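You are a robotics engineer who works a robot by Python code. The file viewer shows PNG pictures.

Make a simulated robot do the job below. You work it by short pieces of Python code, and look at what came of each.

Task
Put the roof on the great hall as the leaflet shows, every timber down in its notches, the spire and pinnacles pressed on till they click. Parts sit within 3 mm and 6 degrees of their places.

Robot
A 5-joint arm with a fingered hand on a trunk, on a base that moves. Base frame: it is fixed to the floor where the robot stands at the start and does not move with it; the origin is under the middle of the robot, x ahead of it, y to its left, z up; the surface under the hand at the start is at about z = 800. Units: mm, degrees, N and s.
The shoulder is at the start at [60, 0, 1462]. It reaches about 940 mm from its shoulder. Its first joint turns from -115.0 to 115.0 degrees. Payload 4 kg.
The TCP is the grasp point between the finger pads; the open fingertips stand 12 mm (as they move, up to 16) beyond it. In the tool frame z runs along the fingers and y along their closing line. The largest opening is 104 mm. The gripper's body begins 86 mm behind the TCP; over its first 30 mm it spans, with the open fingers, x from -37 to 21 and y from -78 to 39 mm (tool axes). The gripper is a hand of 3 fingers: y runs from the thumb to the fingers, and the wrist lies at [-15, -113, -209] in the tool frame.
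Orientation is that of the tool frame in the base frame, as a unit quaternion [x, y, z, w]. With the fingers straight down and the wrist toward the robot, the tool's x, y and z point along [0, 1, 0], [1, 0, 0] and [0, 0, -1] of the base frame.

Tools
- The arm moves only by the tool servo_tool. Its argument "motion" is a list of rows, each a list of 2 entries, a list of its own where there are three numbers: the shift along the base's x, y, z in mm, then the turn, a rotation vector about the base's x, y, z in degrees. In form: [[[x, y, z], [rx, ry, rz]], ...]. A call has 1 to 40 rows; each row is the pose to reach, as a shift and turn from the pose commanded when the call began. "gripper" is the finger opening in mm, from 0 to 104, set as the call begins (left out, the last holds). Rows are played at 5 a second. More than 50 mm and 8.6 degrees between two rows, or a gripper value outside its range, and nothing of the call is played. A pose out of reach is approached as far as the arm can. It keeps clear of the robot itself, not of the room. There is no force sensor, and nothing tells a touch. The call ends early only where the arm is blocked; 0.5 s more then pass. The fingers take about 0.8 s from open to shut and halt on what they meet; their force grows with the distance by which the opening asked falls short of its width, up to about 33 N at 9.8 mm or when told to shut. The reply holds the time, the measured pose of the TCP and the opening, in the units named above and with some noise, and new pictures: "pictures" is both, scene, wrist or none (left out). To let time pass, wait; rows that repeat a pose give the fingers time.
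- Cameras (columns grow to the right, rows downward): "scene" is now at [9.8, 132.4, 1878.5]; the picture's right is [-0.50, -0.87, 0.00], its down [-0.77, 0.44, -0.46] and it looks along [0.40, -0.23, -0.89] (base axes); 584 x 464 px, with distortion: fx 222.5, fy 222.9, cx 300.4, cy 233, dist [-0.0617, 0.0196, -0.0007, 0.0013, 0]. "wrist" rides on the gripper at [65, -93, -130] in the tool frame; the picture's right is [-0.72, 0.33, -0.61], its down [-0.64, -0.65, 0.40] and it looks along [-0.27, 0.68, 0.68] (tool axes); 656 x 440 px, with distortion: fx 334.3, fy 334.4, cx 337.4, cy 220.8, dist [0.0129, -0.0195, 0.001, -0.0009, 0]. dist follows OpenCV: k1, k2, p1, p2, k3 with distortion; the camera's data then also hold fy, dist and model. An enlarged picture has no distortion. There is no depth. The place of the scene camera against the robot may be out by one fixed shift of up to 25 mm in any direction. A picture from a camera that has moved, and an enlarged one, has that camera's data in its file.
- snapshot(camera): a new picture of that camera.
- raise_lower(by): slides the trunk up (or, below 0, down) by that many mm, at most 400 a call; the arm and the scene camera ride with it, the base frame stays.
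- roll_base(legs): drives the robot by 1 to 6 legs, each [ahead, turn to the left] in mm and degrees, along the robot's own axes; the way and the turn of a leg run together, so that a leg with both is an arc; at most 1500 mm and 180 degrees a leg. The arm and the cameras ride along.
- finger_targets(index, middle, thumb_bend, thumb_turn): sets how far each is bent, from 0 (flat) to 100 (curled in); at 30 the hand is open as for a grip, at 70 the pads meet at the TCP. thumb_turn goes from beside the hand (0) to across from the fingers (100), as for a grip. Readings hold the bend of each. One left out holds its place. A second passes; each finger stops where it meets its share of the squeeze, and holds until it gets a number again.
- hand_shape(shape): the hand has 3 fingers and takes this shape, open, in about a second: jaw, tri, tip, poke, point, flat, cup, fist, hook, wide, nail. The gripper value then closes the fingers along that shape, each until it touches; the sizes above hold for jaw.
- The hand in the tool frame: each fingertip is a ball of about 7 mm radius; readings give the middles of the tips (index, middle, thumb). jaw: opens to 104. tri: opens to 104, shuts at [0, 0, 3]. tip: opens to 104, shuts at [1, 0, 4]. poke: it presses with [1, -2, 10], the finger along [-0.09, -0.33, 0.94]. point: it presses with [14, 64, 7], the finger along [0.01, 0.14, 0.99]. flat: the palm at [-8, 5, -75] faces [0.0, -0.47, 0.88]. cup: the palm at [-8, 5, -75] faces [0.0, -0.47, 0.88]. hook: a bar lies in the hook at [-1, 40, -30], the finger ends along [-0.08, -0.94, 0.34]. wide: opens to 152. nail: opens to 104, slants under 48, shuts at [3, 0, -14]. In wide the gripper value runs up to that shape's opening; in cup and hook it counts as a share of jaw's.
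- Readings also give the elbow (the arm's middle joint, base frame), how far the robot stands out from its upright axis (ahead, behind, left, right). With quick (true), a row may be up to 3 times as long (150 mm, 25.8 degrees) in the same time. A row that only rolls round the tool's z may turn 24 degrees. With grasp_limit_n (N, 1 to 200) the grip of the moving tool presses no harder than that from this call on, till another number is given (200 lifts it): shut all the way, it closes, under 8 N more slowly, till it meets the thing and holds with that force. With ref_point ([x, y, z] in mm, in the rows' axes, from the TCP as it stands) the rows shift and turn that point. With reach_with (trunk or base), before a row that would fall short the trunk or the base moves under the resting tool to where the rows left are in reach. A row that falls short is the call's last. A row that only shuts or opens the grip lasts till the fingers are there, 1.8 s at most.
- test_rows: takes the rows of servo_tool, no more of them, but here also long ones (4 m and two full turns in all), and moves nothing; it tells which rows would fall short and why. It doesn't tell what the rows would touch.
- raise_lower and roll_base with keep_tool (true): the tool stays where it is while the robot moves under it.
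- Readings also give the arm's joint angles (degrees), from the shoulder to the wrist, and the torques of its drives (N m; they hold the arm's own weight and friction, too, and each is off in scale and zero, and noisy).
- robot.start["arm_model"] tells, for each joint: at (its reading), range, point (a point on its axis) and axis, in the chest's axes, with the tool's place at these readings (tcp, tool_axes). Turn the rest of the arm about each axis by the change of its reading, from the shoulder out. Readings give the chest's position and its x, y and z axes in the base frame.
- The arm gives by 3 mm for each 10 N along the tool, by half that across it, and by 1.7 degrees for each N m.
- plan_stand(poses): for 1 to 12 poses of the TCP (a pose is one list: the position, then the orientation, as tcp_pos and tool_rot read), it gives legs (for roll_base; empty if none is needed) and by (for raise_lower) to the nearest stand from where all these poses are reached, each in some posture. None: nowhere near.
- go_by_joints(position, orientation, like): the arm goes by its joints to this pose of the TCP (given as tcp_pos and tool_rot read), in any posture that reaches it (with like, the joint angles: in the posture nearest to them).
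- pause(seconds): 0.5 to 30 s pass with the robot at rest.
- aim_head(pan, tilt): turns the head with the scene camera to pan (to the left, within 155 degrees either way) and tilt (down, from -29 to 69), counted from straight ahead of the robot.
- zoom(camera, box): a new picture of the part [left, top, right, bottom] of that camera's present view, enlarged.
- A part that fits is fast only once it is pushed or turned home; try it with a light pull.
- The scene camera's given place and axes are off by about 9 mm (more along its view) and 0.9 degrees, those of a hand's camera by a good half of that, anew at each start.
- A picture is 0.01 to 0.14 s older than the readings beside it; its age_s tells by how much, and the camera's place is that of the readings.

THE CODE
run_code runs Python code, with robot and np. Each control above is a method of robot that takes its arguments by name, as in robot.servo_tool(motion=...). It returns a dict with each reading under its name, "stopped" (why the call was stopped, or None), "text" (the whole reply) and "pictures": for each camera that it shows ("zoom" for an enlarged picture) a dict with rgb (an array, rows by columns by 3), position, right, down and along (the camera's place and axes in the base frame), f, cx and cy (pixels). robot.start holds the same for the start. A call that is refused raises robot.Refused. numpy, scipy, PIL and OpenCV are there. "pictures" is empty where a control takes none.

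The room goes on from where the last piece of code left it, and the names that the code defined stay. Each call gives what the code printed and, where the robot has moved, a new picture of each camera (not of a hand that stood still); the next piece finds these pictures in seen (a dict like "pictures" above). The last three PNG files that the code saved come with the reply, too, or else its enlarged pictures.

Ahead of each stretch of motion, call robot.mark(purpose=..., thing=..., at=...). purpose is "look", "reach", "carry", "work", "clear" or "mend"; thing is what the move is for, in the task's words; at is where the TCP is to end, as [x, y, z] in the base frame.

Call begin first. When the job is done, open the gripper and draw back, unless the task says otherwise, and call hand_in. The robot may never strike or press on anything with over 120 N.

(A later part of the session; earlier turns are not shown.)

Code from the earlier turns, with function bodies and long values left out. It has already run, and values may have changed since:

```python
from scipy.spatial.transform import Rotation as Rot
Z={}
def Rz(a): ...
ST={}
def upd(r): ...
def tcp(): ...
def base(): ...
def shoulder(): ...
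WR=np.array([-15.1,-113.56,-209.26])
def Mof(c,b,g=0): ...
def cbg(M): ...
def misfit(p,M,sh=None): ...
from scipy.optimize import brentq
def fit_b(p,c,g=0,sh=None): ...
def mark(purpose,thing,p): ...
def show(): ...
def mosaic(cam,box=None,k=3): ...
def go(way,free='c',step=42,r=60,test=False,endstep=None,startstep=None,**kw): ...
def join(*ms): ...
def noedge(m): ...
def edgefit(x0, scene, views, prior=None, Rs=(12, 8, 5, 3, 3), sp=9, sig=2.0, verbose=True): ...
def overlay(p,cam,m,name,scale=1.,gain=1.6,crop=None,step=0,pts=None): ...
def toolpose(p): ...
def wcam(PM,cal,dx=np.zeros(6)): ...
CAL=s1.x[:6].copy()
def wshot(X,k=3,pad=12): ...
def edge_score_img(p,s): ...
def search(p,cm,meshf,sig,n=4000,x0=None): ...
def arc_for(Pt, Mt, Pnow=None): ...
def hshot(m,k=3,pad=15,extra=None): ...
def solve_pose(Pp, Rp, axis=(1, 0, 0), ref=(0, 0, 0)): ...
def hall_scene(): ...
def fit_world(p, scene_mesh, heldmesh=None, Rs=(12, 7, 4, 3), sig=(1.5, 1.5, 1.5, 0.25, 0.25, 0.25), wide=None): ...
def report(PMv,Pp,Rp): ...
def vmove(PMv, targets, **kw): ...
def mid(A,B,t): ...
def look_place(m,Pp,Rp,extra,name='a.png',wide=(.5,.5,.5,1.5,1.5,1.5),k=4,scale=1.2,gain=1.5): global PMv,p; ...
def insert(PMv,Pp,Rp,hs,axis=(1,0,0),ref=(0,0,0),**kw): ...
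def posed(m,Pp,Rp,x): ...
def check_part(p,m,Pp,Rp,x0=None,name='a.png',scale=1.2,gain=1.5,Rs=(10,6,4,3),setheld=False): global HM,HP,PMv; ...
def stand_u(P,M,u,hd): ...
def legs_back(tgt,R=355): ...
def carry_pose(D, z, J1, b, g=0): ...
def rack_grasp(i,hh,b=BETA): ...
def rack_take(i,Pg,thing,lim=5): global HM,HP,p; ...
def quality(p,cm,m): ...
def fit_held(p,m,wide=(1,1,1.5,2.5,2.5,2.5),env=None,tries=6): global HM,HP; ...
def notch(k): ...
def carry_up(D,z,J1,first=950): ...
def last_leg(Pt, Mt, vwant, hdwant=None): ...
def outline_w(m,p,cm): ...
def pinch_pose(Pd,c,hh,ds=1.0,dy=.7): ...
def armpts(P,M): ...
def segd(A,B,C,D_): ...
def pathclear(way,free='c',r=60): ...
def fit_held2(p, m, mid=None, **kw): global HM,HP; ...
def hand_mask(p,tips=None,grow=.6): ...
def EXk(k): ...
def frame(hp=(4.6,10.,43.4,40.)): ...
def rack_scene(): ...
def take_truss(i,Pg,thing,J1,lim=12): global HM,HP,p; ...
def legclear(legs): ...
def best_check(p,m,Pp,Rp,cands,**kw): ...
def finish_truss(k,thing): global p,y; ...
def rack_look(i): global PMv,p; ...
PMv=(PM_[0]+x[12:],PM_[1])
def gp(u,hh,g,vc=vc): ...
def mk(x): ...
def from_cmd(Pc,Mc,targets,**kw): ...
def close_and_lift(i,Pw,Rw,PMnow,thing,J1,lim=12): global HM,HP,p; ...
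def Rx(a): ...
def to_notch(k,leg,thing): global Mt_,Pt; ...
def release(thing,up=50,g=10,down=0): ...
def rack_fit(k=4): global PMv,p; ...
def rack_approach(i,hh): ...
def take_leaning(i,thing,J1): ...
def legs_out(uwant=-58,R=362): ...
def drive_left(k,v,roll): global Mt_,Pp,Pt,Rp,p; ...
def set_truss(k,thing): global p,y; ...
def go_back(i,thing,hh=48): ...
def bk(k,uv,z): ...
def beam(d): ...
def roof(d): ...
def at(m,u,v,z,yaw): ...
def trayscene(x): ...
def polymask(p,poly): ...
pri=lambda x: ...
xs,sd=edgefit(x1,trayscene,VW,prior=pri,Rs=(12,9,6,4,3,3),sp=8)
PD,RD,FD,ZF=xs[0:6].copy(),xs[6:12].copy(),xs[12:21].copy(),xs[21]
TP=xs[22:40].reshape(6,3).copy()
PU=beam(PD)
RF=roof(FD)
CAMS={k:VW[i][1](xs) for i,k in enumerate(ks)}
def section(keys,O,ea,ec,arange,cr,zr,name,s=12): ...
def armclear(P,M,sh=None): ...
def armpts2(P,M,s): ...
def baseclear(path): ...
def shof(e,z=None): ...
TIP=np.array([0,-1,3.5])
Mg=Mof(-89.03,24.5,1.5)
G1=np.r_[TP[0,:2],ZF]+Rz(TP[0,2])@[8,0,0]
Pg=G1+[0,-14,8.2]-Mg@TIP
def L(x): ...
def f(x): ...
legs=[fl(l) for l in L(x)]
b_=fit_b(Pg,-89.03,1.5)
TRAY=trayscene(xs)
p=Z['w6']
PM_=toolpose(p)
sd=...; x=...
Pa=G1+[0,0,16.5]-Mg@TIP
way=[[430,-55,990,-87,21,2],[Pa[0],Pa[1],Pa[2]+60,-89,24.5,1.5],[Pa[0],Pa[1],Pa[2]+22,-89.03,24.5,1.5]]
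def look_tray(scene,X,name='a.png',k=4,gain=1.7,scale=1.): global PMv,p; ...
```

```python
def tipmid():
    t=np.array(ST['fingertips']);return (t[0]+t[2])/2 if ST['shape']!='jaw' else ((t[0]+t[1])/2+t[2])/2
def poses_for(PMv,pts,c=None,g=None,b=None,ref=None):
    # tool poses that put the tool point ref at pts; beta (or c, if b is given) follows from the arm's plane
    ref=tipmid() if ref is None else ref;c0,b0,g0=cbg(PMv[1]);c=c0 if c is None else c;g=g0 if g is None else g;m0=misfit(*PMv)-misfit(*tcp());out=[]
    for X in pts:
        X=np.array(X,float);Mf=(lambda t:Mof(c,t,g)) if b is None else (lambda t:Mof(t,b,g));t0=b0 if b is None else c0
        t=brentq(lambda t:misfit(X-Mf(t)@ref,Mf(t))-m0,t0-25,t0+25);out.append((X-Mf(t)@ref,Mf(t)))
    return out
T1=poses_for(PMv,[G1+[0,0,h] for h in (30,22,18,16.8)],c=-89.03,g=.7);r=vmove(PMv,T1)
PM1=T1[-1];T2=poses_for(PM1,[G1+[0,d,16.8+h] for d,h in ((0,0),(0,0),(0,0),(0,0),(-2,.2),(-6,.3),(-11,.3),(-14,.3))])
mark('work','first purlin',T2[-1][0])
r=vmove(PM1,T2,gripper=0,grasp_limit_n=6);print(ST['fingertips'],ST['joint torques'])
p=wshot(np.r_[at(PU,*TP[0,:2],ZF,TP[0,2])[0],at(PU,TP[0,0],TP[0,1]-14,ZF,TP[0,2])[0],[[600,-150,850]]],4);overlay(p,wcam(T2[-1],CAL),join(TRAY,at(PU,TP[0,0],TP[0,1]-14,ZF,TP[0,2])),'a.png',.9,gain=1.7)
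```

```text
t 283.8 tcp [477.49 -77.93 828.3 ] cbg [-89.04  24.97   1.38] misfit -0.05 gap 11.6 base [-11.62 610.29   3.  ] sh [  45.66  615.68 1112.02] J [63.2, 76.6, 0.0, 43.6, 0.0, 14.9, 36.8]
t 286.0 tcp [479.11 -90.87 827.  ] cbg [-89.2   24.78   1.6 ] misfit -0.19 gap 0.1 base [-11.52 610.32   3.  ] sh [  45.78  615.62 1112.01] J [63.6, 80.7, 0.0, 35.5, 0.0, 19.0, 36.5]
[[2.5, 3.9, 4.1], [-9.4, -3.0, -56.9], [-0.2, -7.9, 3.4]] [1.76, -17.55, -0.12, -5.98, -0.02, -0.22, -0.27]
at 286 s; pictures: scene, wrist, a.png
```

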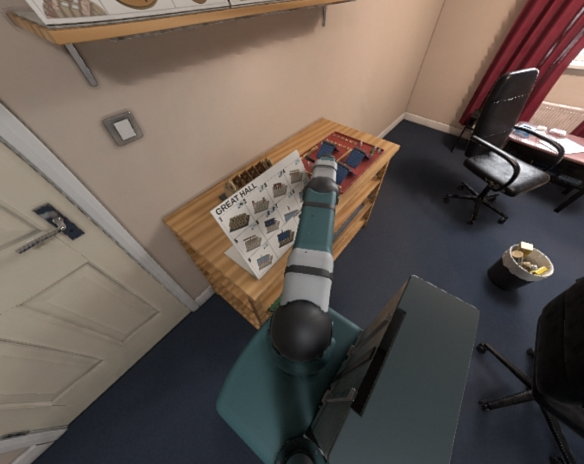

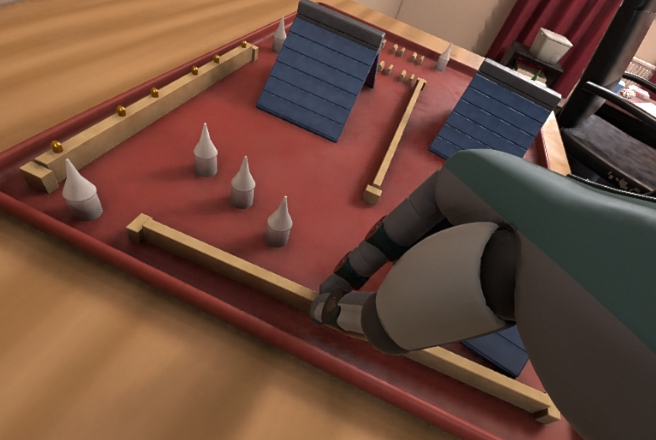

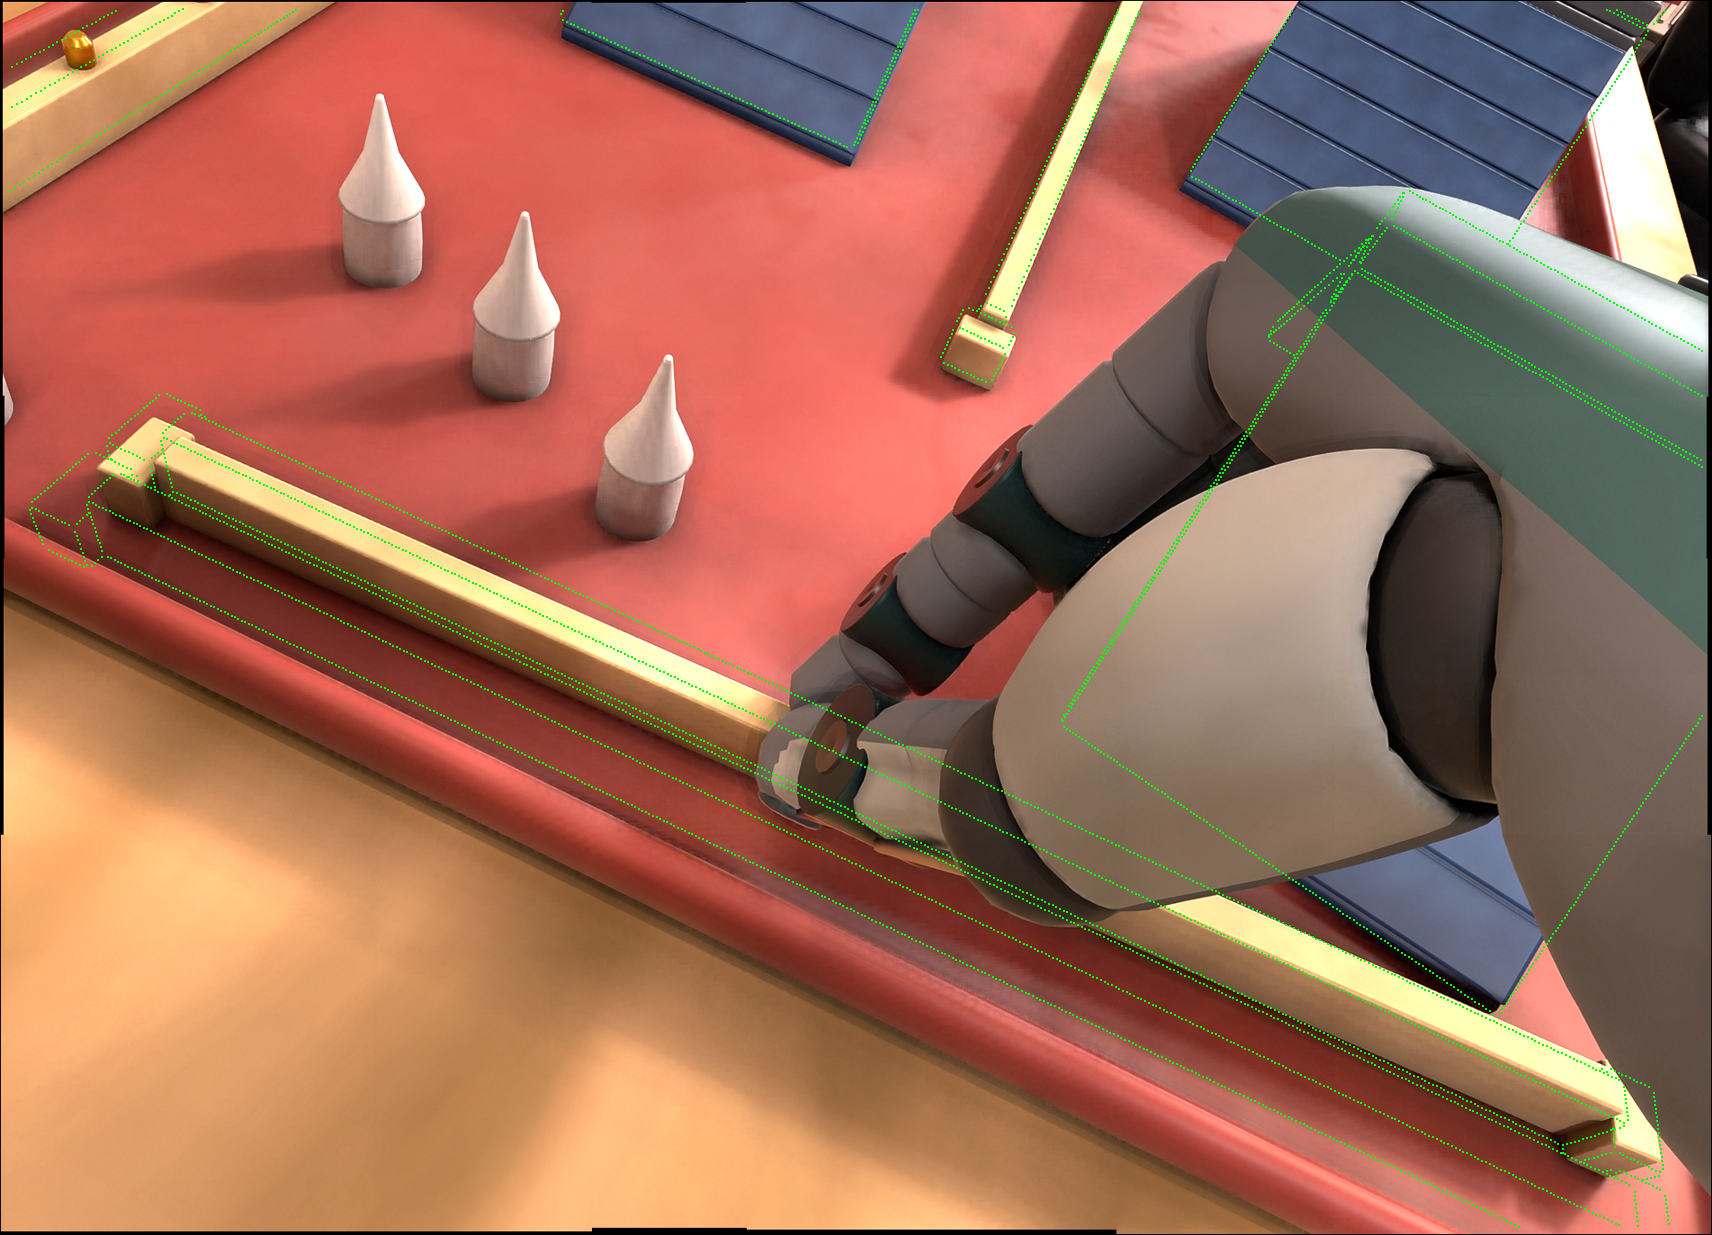

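```python
RB=beam(RD)
PARTS={'p2':at(PU,*TP[1,:2],ZF,TP[1,2]),'rb':at(RB,*TP[2,:2],ZF,TP[2,2]),'A':at(RF,*TP[3,:2],ZF,TP[3,2]),'B':at(RF,*TP[4,:2],ZF,TP[4,2]),'C':at(RF,*TP[5,:2],ZF,TP[5,2])}
def tray(): return join(*PARTS.values())
PM_=toolpose(p)
sc=lambda x:join(tray(),at(PU,TP[0,0]+x[6],TP[0,1]-11.5+x[7],ZF,TP[0,2]+x[8]))
x,sd=edgefit(np.r_[.2,-2.3,.8,.6,-.3,0,0,0,0],sc,[(p,lambda x:wcam(PM_,CAL,x[:6]))],prior=lambda x:x/[1.5,1.5,1.5,.3,.3,.3,3,3,3],Rs=(22,14,8,5,3),sp=9);print(x,sd)
PMv=PM_[0]+x[:3],Rot.from_rotvec(np.radians(x[3:6])).as_matrix()@PM_[1];Q1=np.array([TP[0,0]+x[6],TP[0,1]-11.5+x[7],ZF,TP[0,2]+x[8]])
print(Q1,((np.array(ST['fingertips'])@PMv[1].T+PMv[0]-Q1[:3])@Rz(Q1[3])).round(1),cbg(PMv[1]))
overlay(p,wcam(PMv,CAL),sc(x),'a.png',.9,gain=1.7)
```

```text
fit: [(821, 864, 0.28)]
[ 0.42  0.33  0.69  0.2  -0.22  0.03 -0.09  1.15  1.21] [0.14 0.15 0.07 0.03 0.03 0.04 0.12 0.15 0.03]
[472.24 -90.   805.27   2.18] [[ 11.6  -5.1  19.3]
 [-24.8   3.8  69.4]
 [  9.1   6.8  18.5]] [-89.2   25.02   1.26]
at 286 s; pictures: a.png
```

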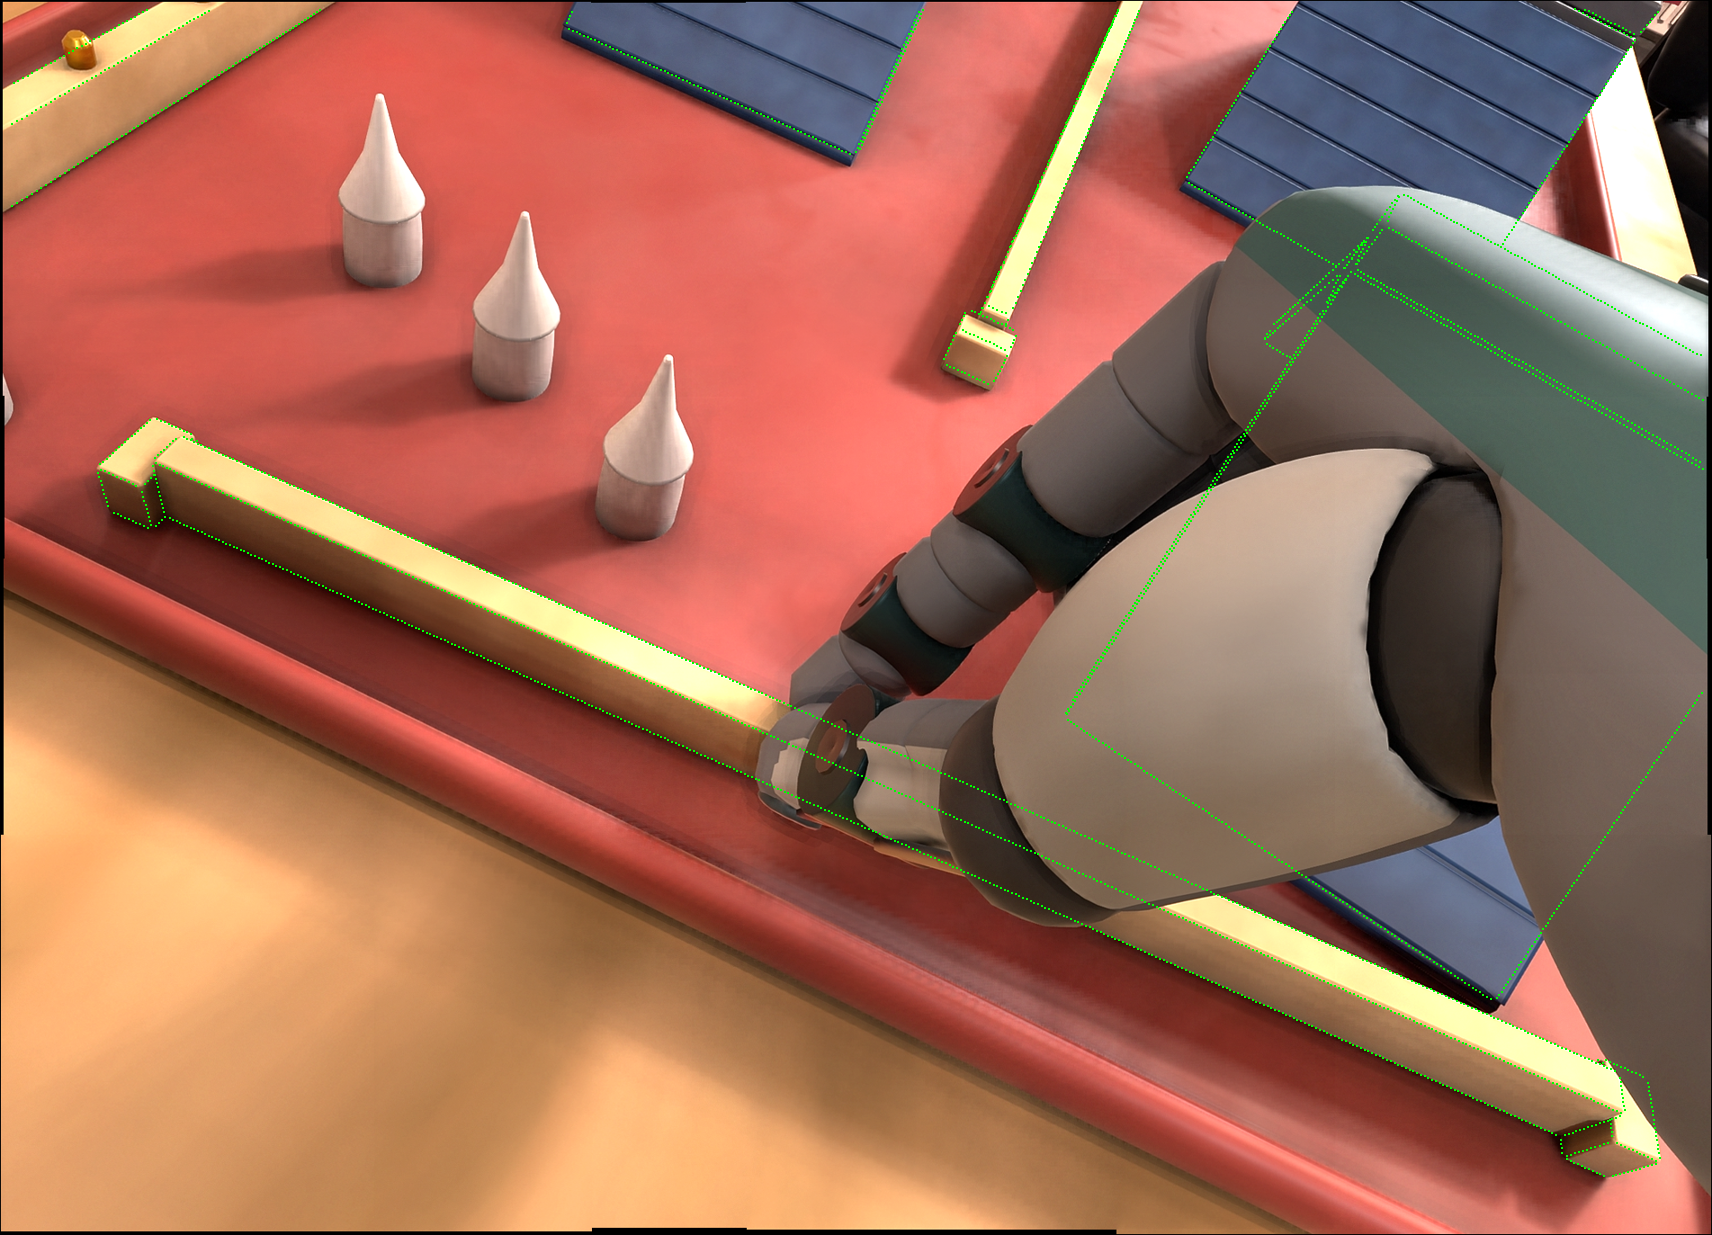

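```python
print(T2[-1][0]-PMv[0])
PM2=T2[-1];T3=poses_for(PM2,[PM2[0]+[0,d,0] for d in (-2.5,-5)],ref=np.zeros(3));r=vmove(PM2,T3)
mark('reach','first purlin',T3[-1][0]+[0,0,-8])
PM3=T3[-1];T4=poses_for(PM3,[PM3[0]+[-1*(h<0),.3,h] for h in (1.5,1.5,-1,-5,-7.5)],ref=np.zeros(3));r=vmove(PM3,T4,gripper=10);print(ST['fingertips'],ST['joint torques'])
def look_part(m,Q,X,wide=(3,3,3),name='a.png',scale=.9,gain=1.7,k=4,Rs=(22,14,8,5,3)):
    global p,PMv
    p=wshot(np.r_[at(m,*Q)[0],X],k);PM_=toolpose(p);env=tray()
    sc=lambda x:join(env,at(m,Q[0]+x[6],Q[1]+x[7],Q[2],Q[3]+x[8]))
    x,sd=edgefit(np.zeros(9),sc,[(p,lambda x:wcam(PM_,CAL,x[:6]))],prior=lambda x:x/np.r_[1.2,1.2,1.2,.3,.3,.3,wide],Rs=Rs,sp=9);print('corr',x)
    PMv=PM_[0]+x[:3],Rot.from_rotvec(np.radians(x[3:6])).as_matrix()@PM_[1];Qn=np.array([Q[0]+x[6],Q[1]+x[7],Q[2],Q[3]+x[8]])
    print('part',Qn,'tips in part',((np.array(ST['fingertips'])@PMv[1].T+PMv[0]-Qn[:3])@Rz(Qn[3])).round(1).tolist(),cbg(PMv[1]))
    overlay(p,wcam(PMv,CAL),sc(x),name,scale,gain=gain);return Qn
Q1=look_part(PU,Q1+[0,-4.5,0,0],[[600,-150,850]])
```

```text
[-0.95 -3.16 -1.74]
t 286.9 tcp [479.59 -96.34 827.  ] cbg [-89.23  24.79   1.71] misfit -0.03 gap 0.1 base [-11.52 610.32   3.  ] sh [  45.77  616.76 1111.82] J [63.8, 82.8, 0.0, 31.3, 0.0, 21.0, 36.4]
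t 288.3 tcp [477.78 -95.8  818.8 ] cbg [-89.31  24.77   1.58] misfit 0.10 gap 16.1 base [-11.52 610.32   3.  ] sh [  47.39  615.43 1111.5 ] J [63.9, 83.4, 0.0, 31.4, 0.0, 20.3, 36.3]
[[-0.6, 15.8, 3.8], [-8.6, -4.4, -47.9], [0.9, -9.8, 3.2]] [1.36, -19.9, -0.11, -7.67, -0.04, -0.56, -0.21]
fit: [(582, 906, 0.28)]
corr [ 0.17 -0.03  0.96  0.24 -0.08 -0.01  0.18 -0.6  -0.01]
part [472.42 -95.1  805.27   2.17] tips in part [[6.5, -17.2, 10.4], [-21.9, 4.7, 53.5], [8.3, 8.3, 11.0]] [-89.36  24.81   1.29]
at 288 s; pictures: scene, wrist, a.png
```

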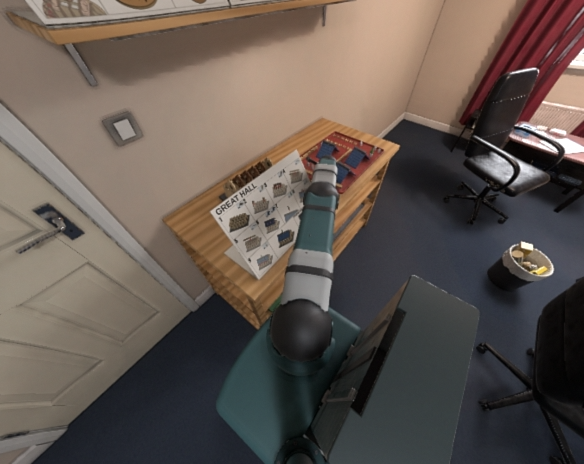

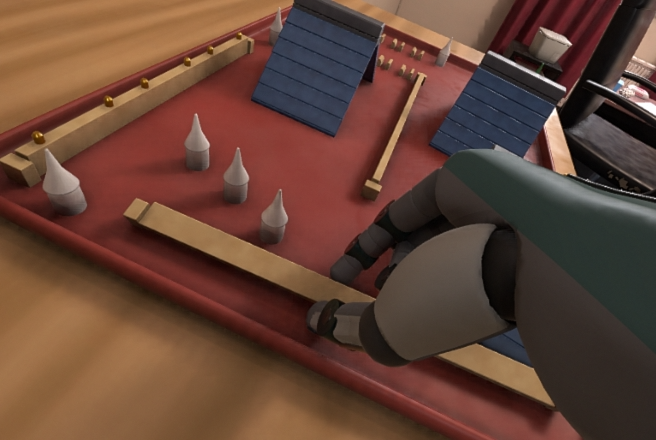

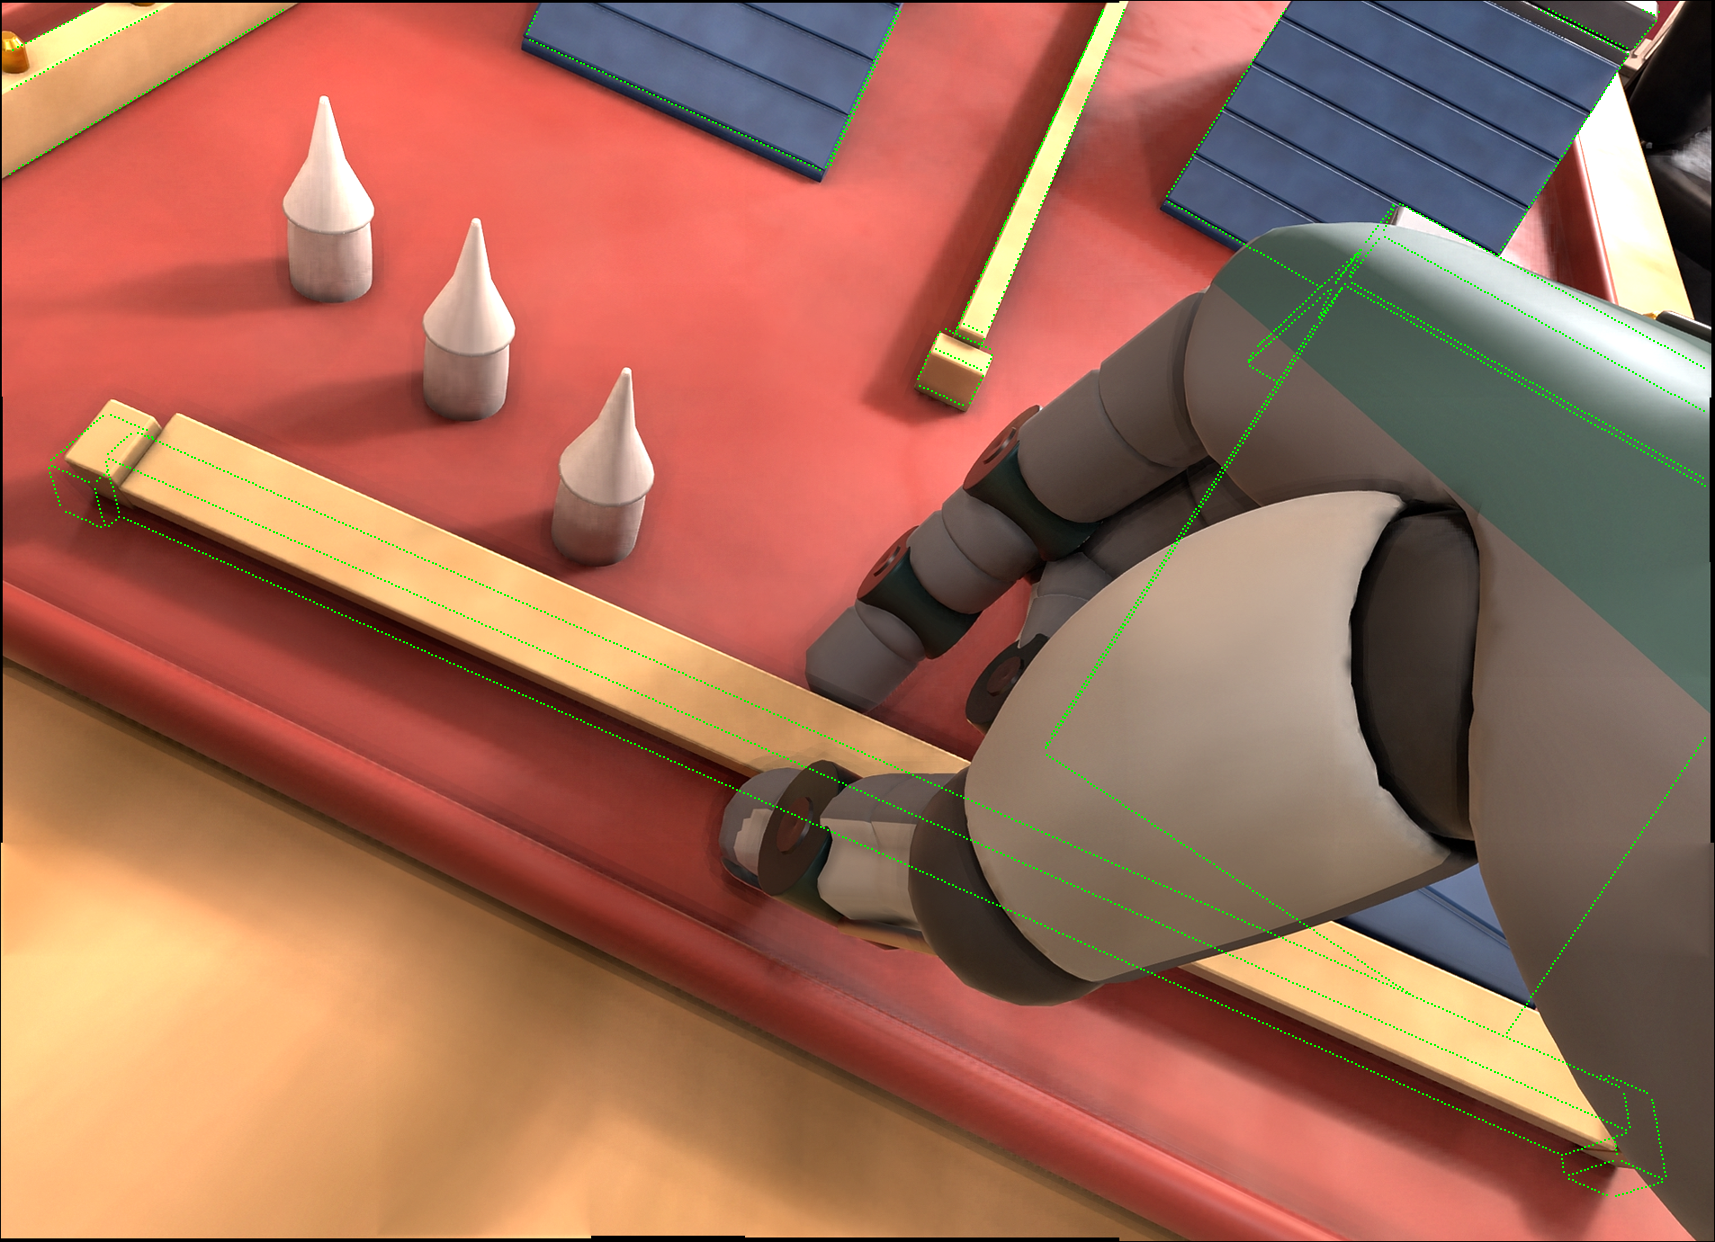

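```python
PUL=(PU[0]@Rx(90).T+[0,PD[4]/2,PD[3]],PU[1],PU[2]);print(PUL[0].min(0),PUL[0].max(0))
r=upd(robot.pause(seconds=.5));print(ST['fingertips'],ST['finger_gap'],ST['bend'],ST['joint torques'])
Q1=look_part(PUL,np.array([472.4,-99,ZF,2.2]),[[600,-150,850]],Rs=(30,20,12,8,5,3))
```

```text
[-122.6    -6.68    0.  ] [122.6    6.68  11.66]
[[0.3, 14.8, 2.5], [-8.9, -2.7, -53.2], [0.0, -8.6, 1.7]] 16.1 [64.0, 97.0, 66.0, 100.0] [1.31, -19.65, -0.15, -7.07, -0.04, -0.36, -0.24]
fit: [(666, 887, 0.46)]
corr [ 0.15 -0.15 -0.    0.27 -0.13 -0.05 -0.36 -2.46 -0.72]
part [ 472.04 -101.46  805.27    1.48] tips in part [[7.5, -9.9, 12.2], [-23.9, 9.1, 58.5], [7.3, 13.5, 12.3]] [-89.36  24.83   1.31]
at 289 s; pictures: scene, wrist, a.png
```

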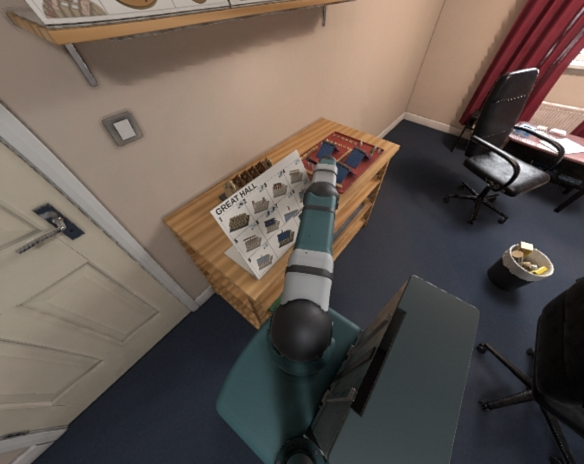

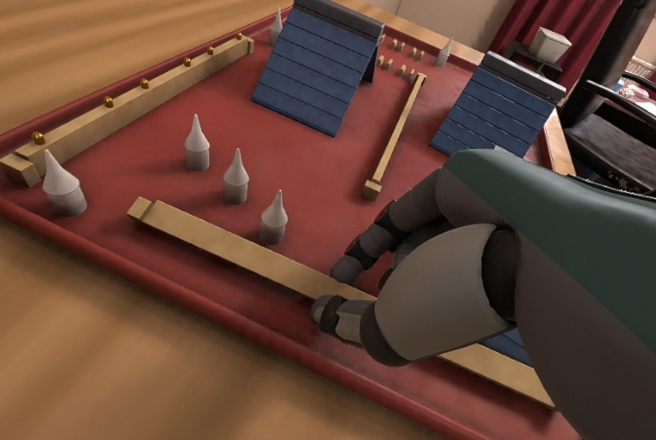

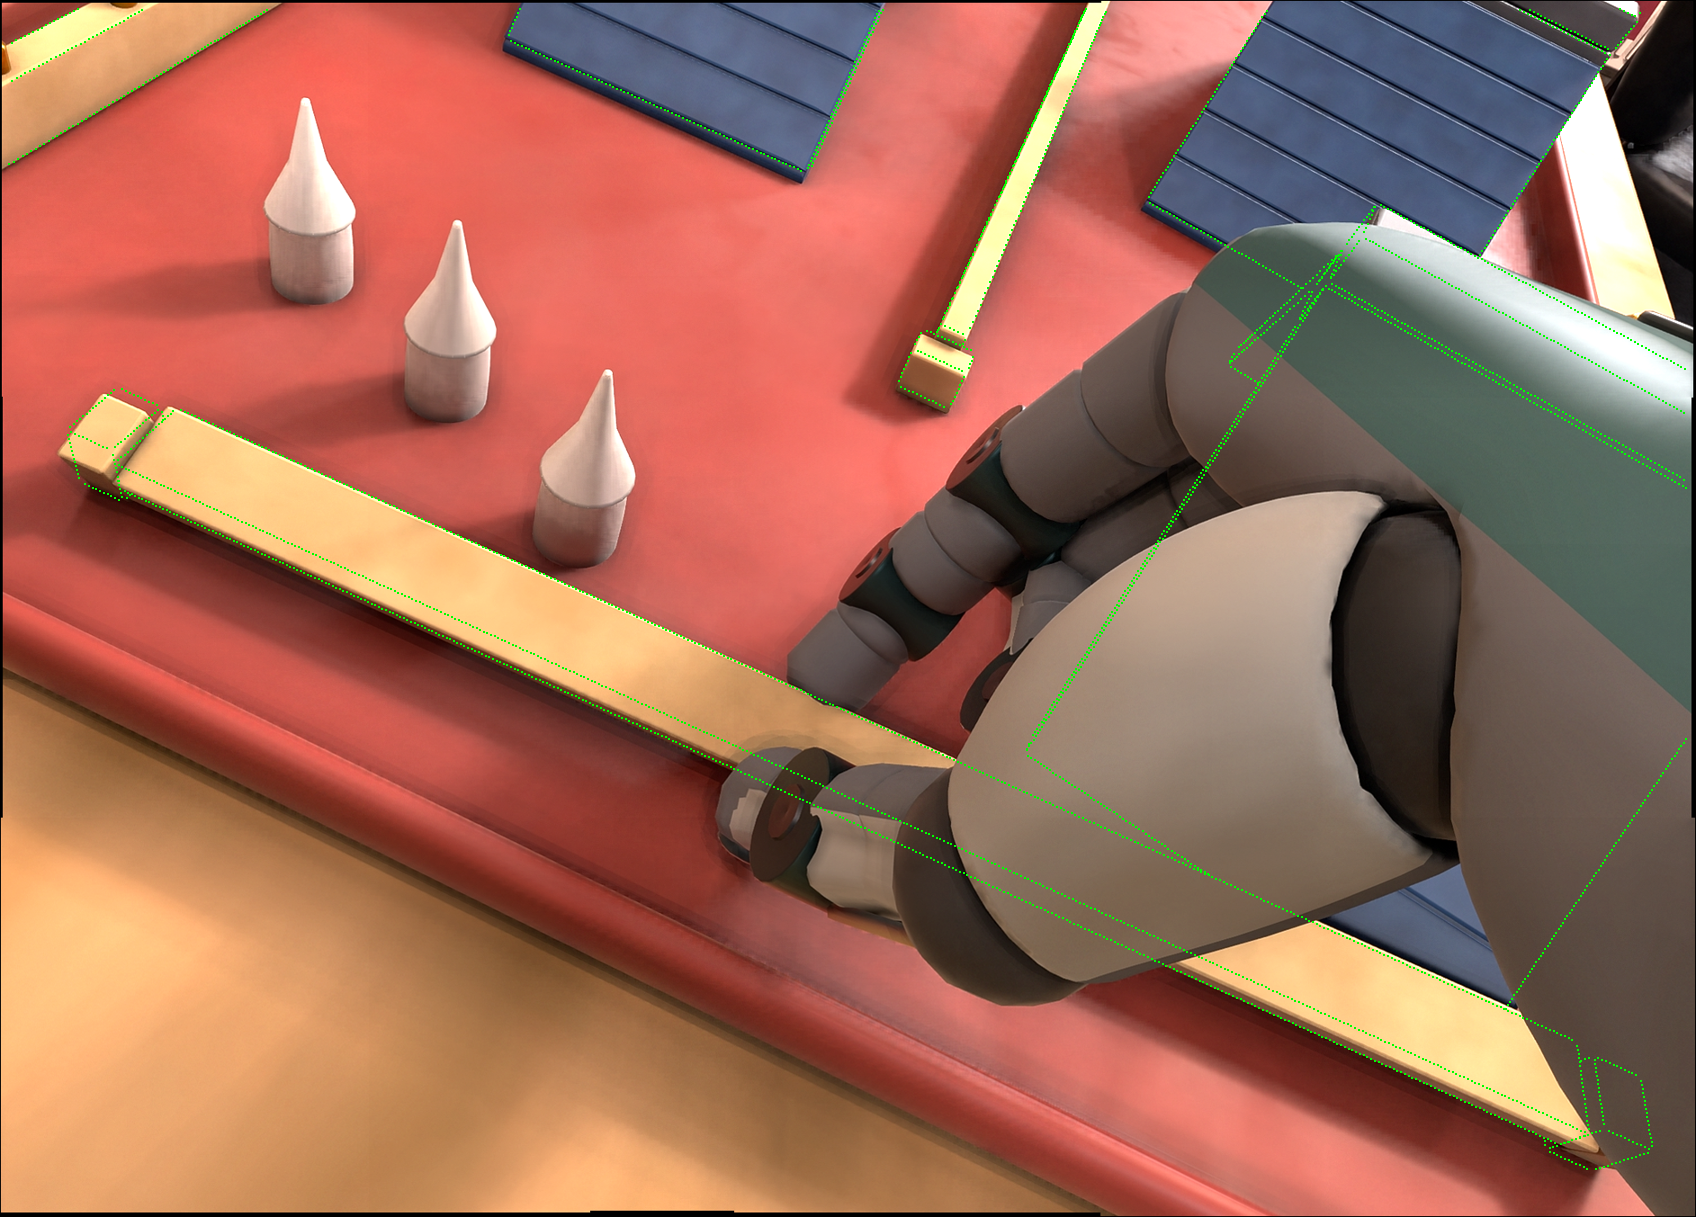

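```python
cm=wcam(PMv,CAL);env=tray()
def pm(y): return (PU[0]-[0,0,6.675])@(Rz(y[3])@Rot.from_euler('y',y[5],degrees=True).as_matrix()@Rx(y[4])).T+y[:3],PU[1],PU[2]
best=[]
for roll in (40,50,60,70):
  for vv in (-100,-98):
    y0=np.array([472.3,vv,ZF+7.5,2,roll,0.])
    y,sd=edgefit(y0,lambda y:join(noedge(env),pm(y)),[(p,lambda y:cm)],prior=lambda y:(y-y0)/[2,3,2,2,15,1],Rs=(20,12,8,5,3),sp=8,verbose=False);best.append((quality(p,cm,pm(y)),y));print(round(best[-1][0],2),y)
q,y=max(best,key=lambda a:a[0]);overlay(p,cm,pm(y),'a.png',.9,gain=1.7)
tw=np.array(ST['fingertips'])@PMv[1].T+PMv[0];Rb=Rz(y[3])@Rx(y[4]);print('tips world',(tw-[0,0,ZF]).round(1),'in beam',((tw-y[:3])@Rb).round(1),'lowest',pm(y)[0][:,2].min()-ZF,sd)
```

```text
0.6 [ 471.95 -100.33  813.18    1.07   53.56    0.4 ]
0.37 [464.12 -98.2  815.53   4.86  34.74  -4.81]
0.78 [ 469.67 -100.37  813.74    2.23   54.56   -0.89]
0.38 [464.09 -98.13 815.68   4.81  35.59  -4.74]
0.8 [ 469.24 -100.68  812.75    2.64   59.64   -1.6 ]
0.6 [ 471.91 -100.21  813.39    1.02   53.37    0.48]
0.82 [ 469.29 -100.37  813.28    2.43   59.7    -1.25]
0.55 [462.03 -97.41 816.69   5.29  68.36  -5.58]
tips world [[ 479.8 -111.2   12.2]
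 [ 447.9  -92.9   58.5]
 [ 479.   -87.8   12.3]] in beam [[ 10.1  -2.1  11.8]
 [-21.1  47.8  18.3]
 [ 10.2   9.8  -8.4]] lowest -3.0676255636140013 [0.28 0.16 0.27 0.15 0.39 0.24]
at 289 s; pictures: a.png
```

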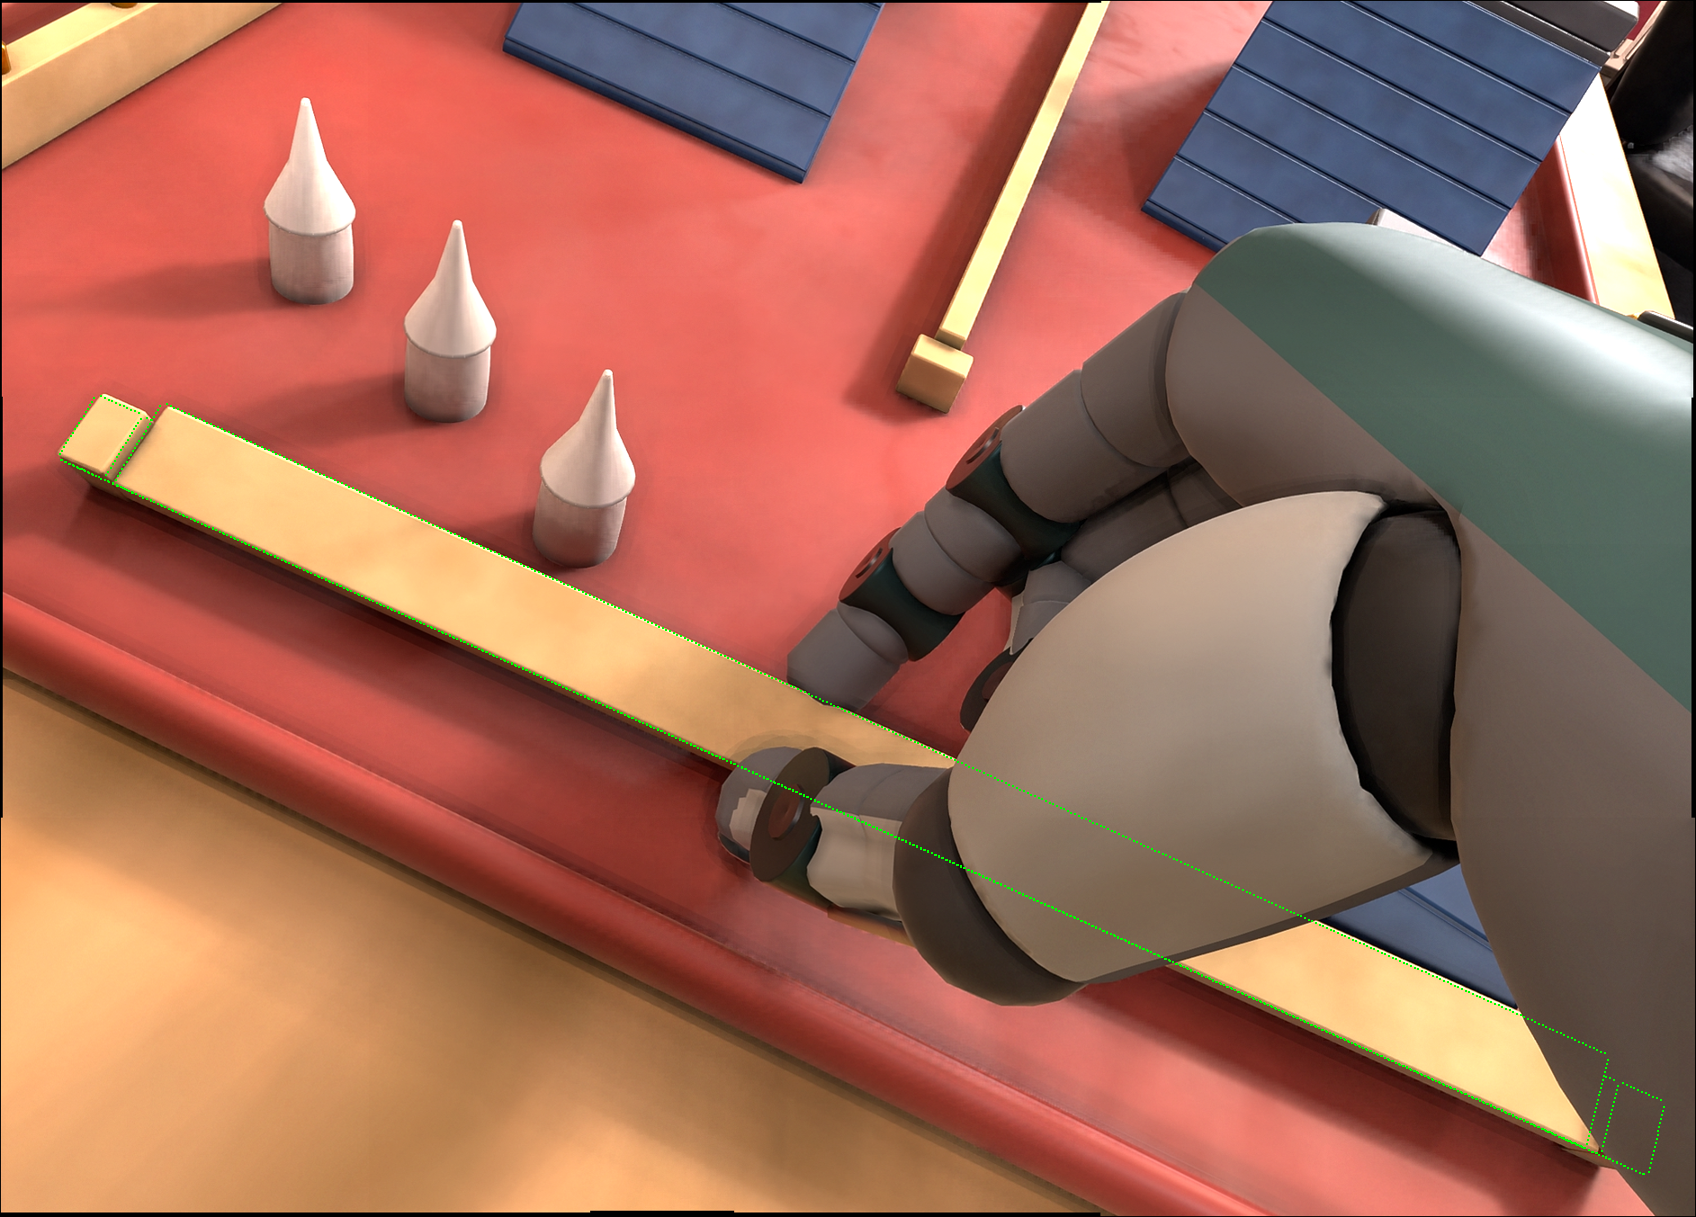

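```python
def pm2(y):
    m=pm(np.r_[y[0],y[1],0,y[2],y[3],0]);return m[0]+[0,0,ZF+y[4]-m[0][:,2].min()],m[1],m[2]
best=[]
for roll in (62,66,70,74,78):
  for vv in (-101,-100,-99):
    y0=np.array([472.1,vv,1.4,roll,0.])
    y,sd=edgefit(y0,lambda y:join(noedge(env),pm2(y)),[(p,lambda y:cm)],prior=lambda y:(y-y0)/[1,3,2,15,.5],Rs=(12,8,5,3),sp=6,verbose=False);best.append((quality(p,cm,pm2(y)),y));print(round(best[-1][0],2),y)
q,y=max(best,key=lambda a:a[0]);overlay(p,cm,pm2(y),'a.png',3,gain=2.2,crop=(30,400,400,680));overlay(p,cm,pm2(y),'b.png',2.2,gain=2.5,crop=(680,620,1200,1100))
c0=pm2(y)[0][:8].mean(0);Rb=Rz(y[2])@Rx(y[3]);print(c0-[0,0,ZF],'tips in beam',((tw-c0)@Rb).round(1),'level',((tw-c0)@Rz(y[2])).round(1))
```

```text
0.83 [470.09 -99.68   1.68  59.93   0.78]
0.72 [ 471.14 -100.13    1.66   60.72    0.06]
0.61 [471.94 -99.45   1.3   59.66   0.33]
0.83 [470.06 -99.66   1.68  59.91   0.81]
0.72 [ 470.95 -100.37    1.63   61.44   -0.3 ]
0.84 [471.41 -98.94   1.68  69.     1.33]
0.73 [ 470.66 -100.22    1.66   60.88   -0.03]
0.71 [ 470.87 -100.36    1.62   61.71   -0.3 ]
0.85 [471.58 -99.08   1.69  69.05   1.08]
0.73 [ 471.08 -100.59    1.63   61.64   -0.62]
0.58 [470.08 -99.37   1.59  69.47   1.03]
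0.85 [471.61 -99.11   1.69  69.05   1.03]
0.72 [ 471.05 -100.55    1.62   61.76   -0.57]
0.91 [470.25 -99.41   1.69  69.23   0.63]
0.91 [470.15 -99.32   1.69  69.08   0.77]
[470.15 -99.32   8.6 ] tips in beam [[  9.3  -1.   12.6]
 [-22.1  49.1  11.2]
 [  9.1   7.4  -9.2]] level [[  9.3 -12.1   3.6]
 [-22.1   7.   49.9]
 [  9.1  11.3   3.7]]
at 289 s; pictures: a.png, b.png
```

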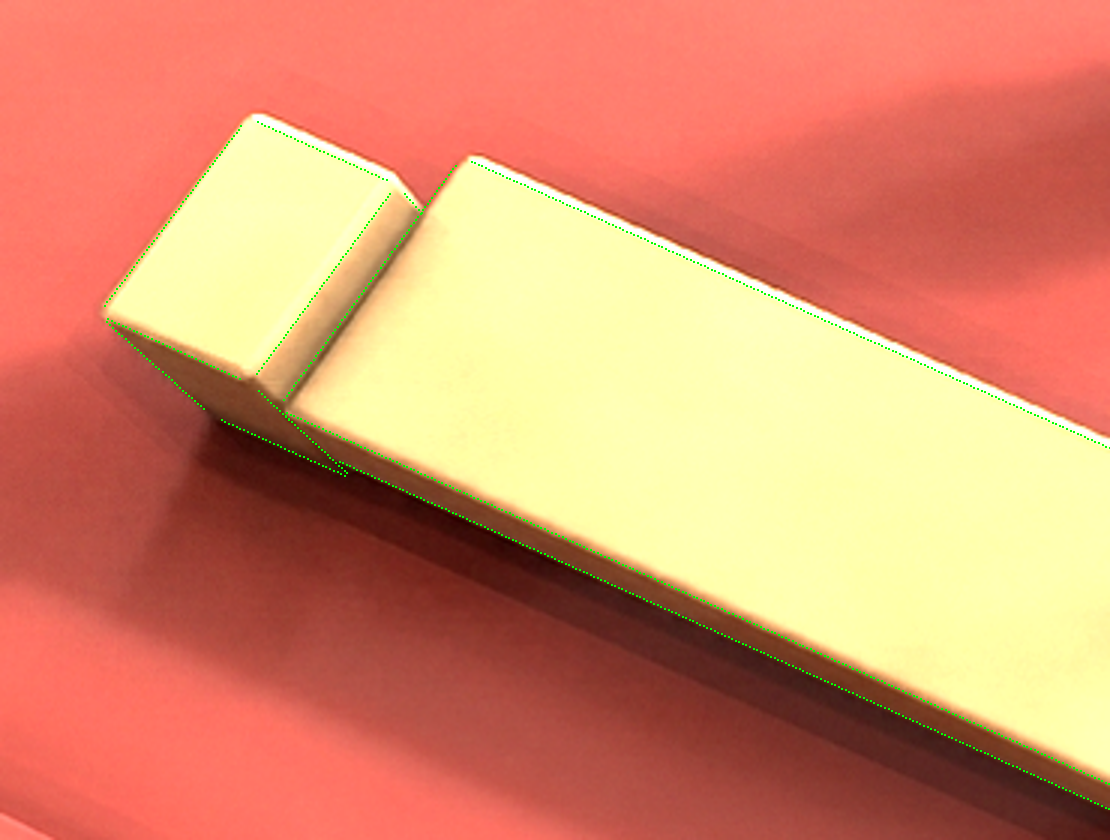

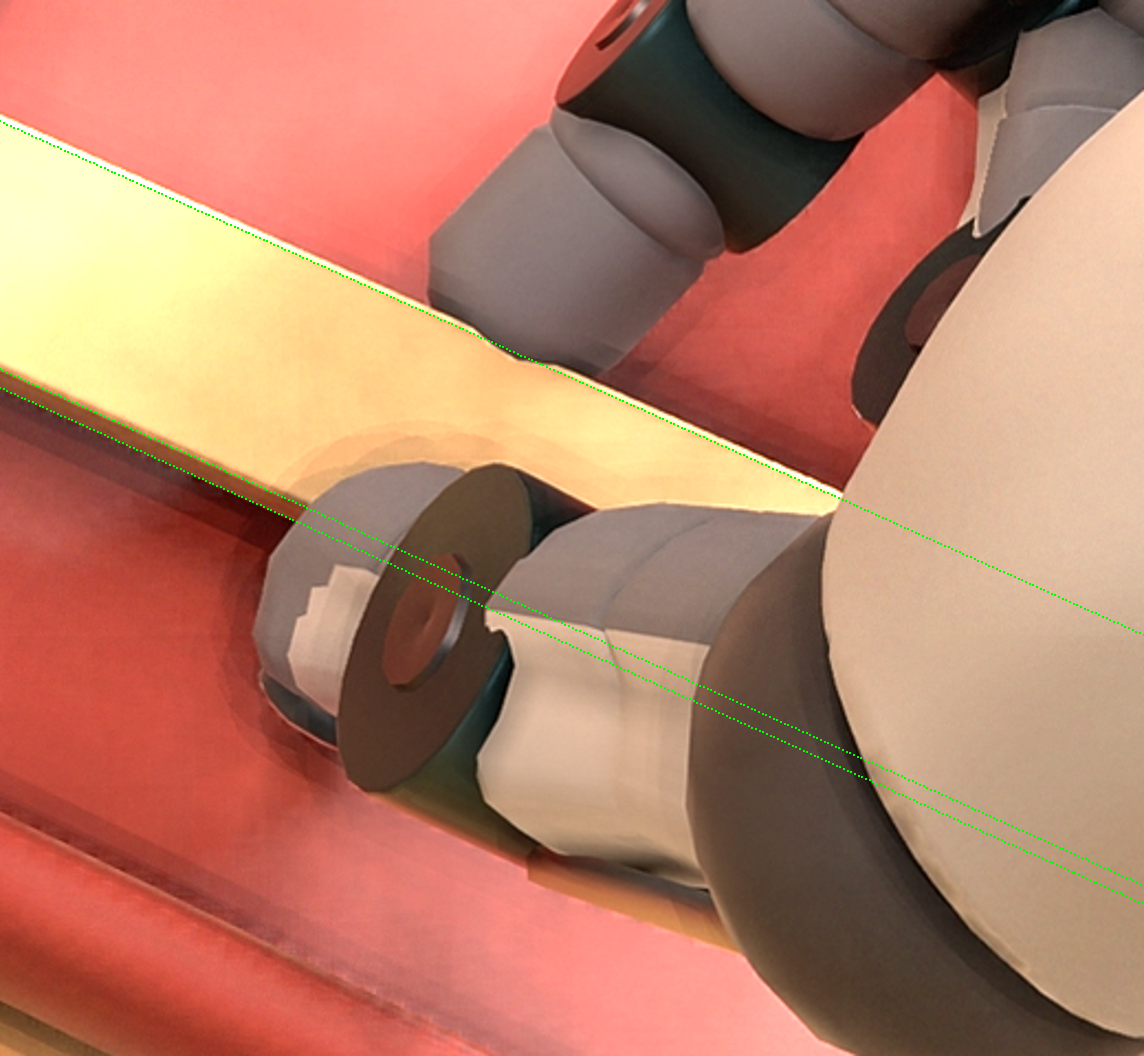

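```python
PIV=c0+Rz(y[2])@[9.3,4.14,0];PIV[2]=ZF;print(PIV)
TH18=np.array([.3,-17,3.2])
mark('mend','first purlin',PIV+[0,-17,22])
t0=PMv[0]+PMv[1]@TH18
T5=poses_for(PMv,[t0+[0,0,1],t0+[0,0,4]],ref=TH18)+poses_for(PMv,[t0+[0,-2,9]],g=3,ref=TH18)+poses_for(PMv,[PIV+[0,7,22.5]],g=6,ref=TH18)+poses_for(PMv,[PIV+[0,1,22]],g=8,ref=TH18)
print([round(np.linalg.norm(P+M@WR-shoulder())) for P,M in T5],armclear(*T5[-1]),cbg(T5[-1][1]))
r=vmove(PMv,T5,gripper=18);print(ST['fingertips'],ST['joint torques'])
def look_rolled(rolls,v0,yaw0=1.7,u0=470.2):
    global p,PMv,cm,y
    p=wshot(np.r_[pm2([u0,v0,yaw0,70,0])[0],[[600,-150,850]]],4);env=tray();PMv=fit_world(p,env,Rs=(16,10,6,4,3),sig=(1,1,1,.25,.25,.25));cm=wcam(PMv,CAL);best=[]
    for roll in rolls:
      for dv in (-1.5,0,1.5):
        y0=np.array([u0,v0+dv,yaw0,roll,0.])
        y,sd=edgefit(y0,lambda y:join(noedge(env),pm2(y)),[(p,lambda y:cm)],prior=lambda y:(y-y0)/[1.5,3,2,15,.5],Rs=(20,12,8,5,3),sp=8,verbose=False);best.append((quality(p,cm,pm2(y)),y))
    q,y=max(best,key=lambda a:a[0]);c0=pm2(y)[0][:8].mean(0);tw=np.array(ST['fingertips'])@PMv[1].T+PMv[0]
    print('q %.2f'%q,y,'tips level',((tw-np.r_[c0[:2],ZF])@Rz(y[2])).round(1).tolist());overlay(p,cm,join(env,pm2(y)),'a.png',.9,gain=1.7);return c0
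c0=look_rolled((70,80,90),-101)
```

```text
[479.33 -94.9  805.27]
[689, 688, 684, 681, 681] [40, 461] [-89.36  27.66   8.  ]
t 290.3 tcp [ 476.05 -110.91  831.2 ] cbg [-89.38  27.46   8.02] misfit 0.29 gap 16.1 base [-11.52 610.32   3.  ] sh [  47.38  615.44 1111.5 ] J [64.4, 80.7, 0.0, 37.9, 0.0, 9.5, 35.4]
[[-0.6, 15.5, 4.3], [-8.0, -4.6, -49.5], [-0.7, -15.9, 2.9]] [1.37, -20.07, -0.16, -7.34, -0.03, -0.67, -0.16]
fit: [(311, 355, 0.39)]
tool corr [ 1.05  0.26  0.3   0.01 -0.16 -0.07] sd [0.13 0.09 0.13 0.05 0.04 0.04]
q 0.39 [ 471.21 -101.12    0.05   58.9    -1.92] tips level [[8.1, -25.6, 24.3], [-23.6, 0.2, 65.4], [7.1, 5.7, 21.2]]
at 290 s; pictures: scene, wrist, a.png
```

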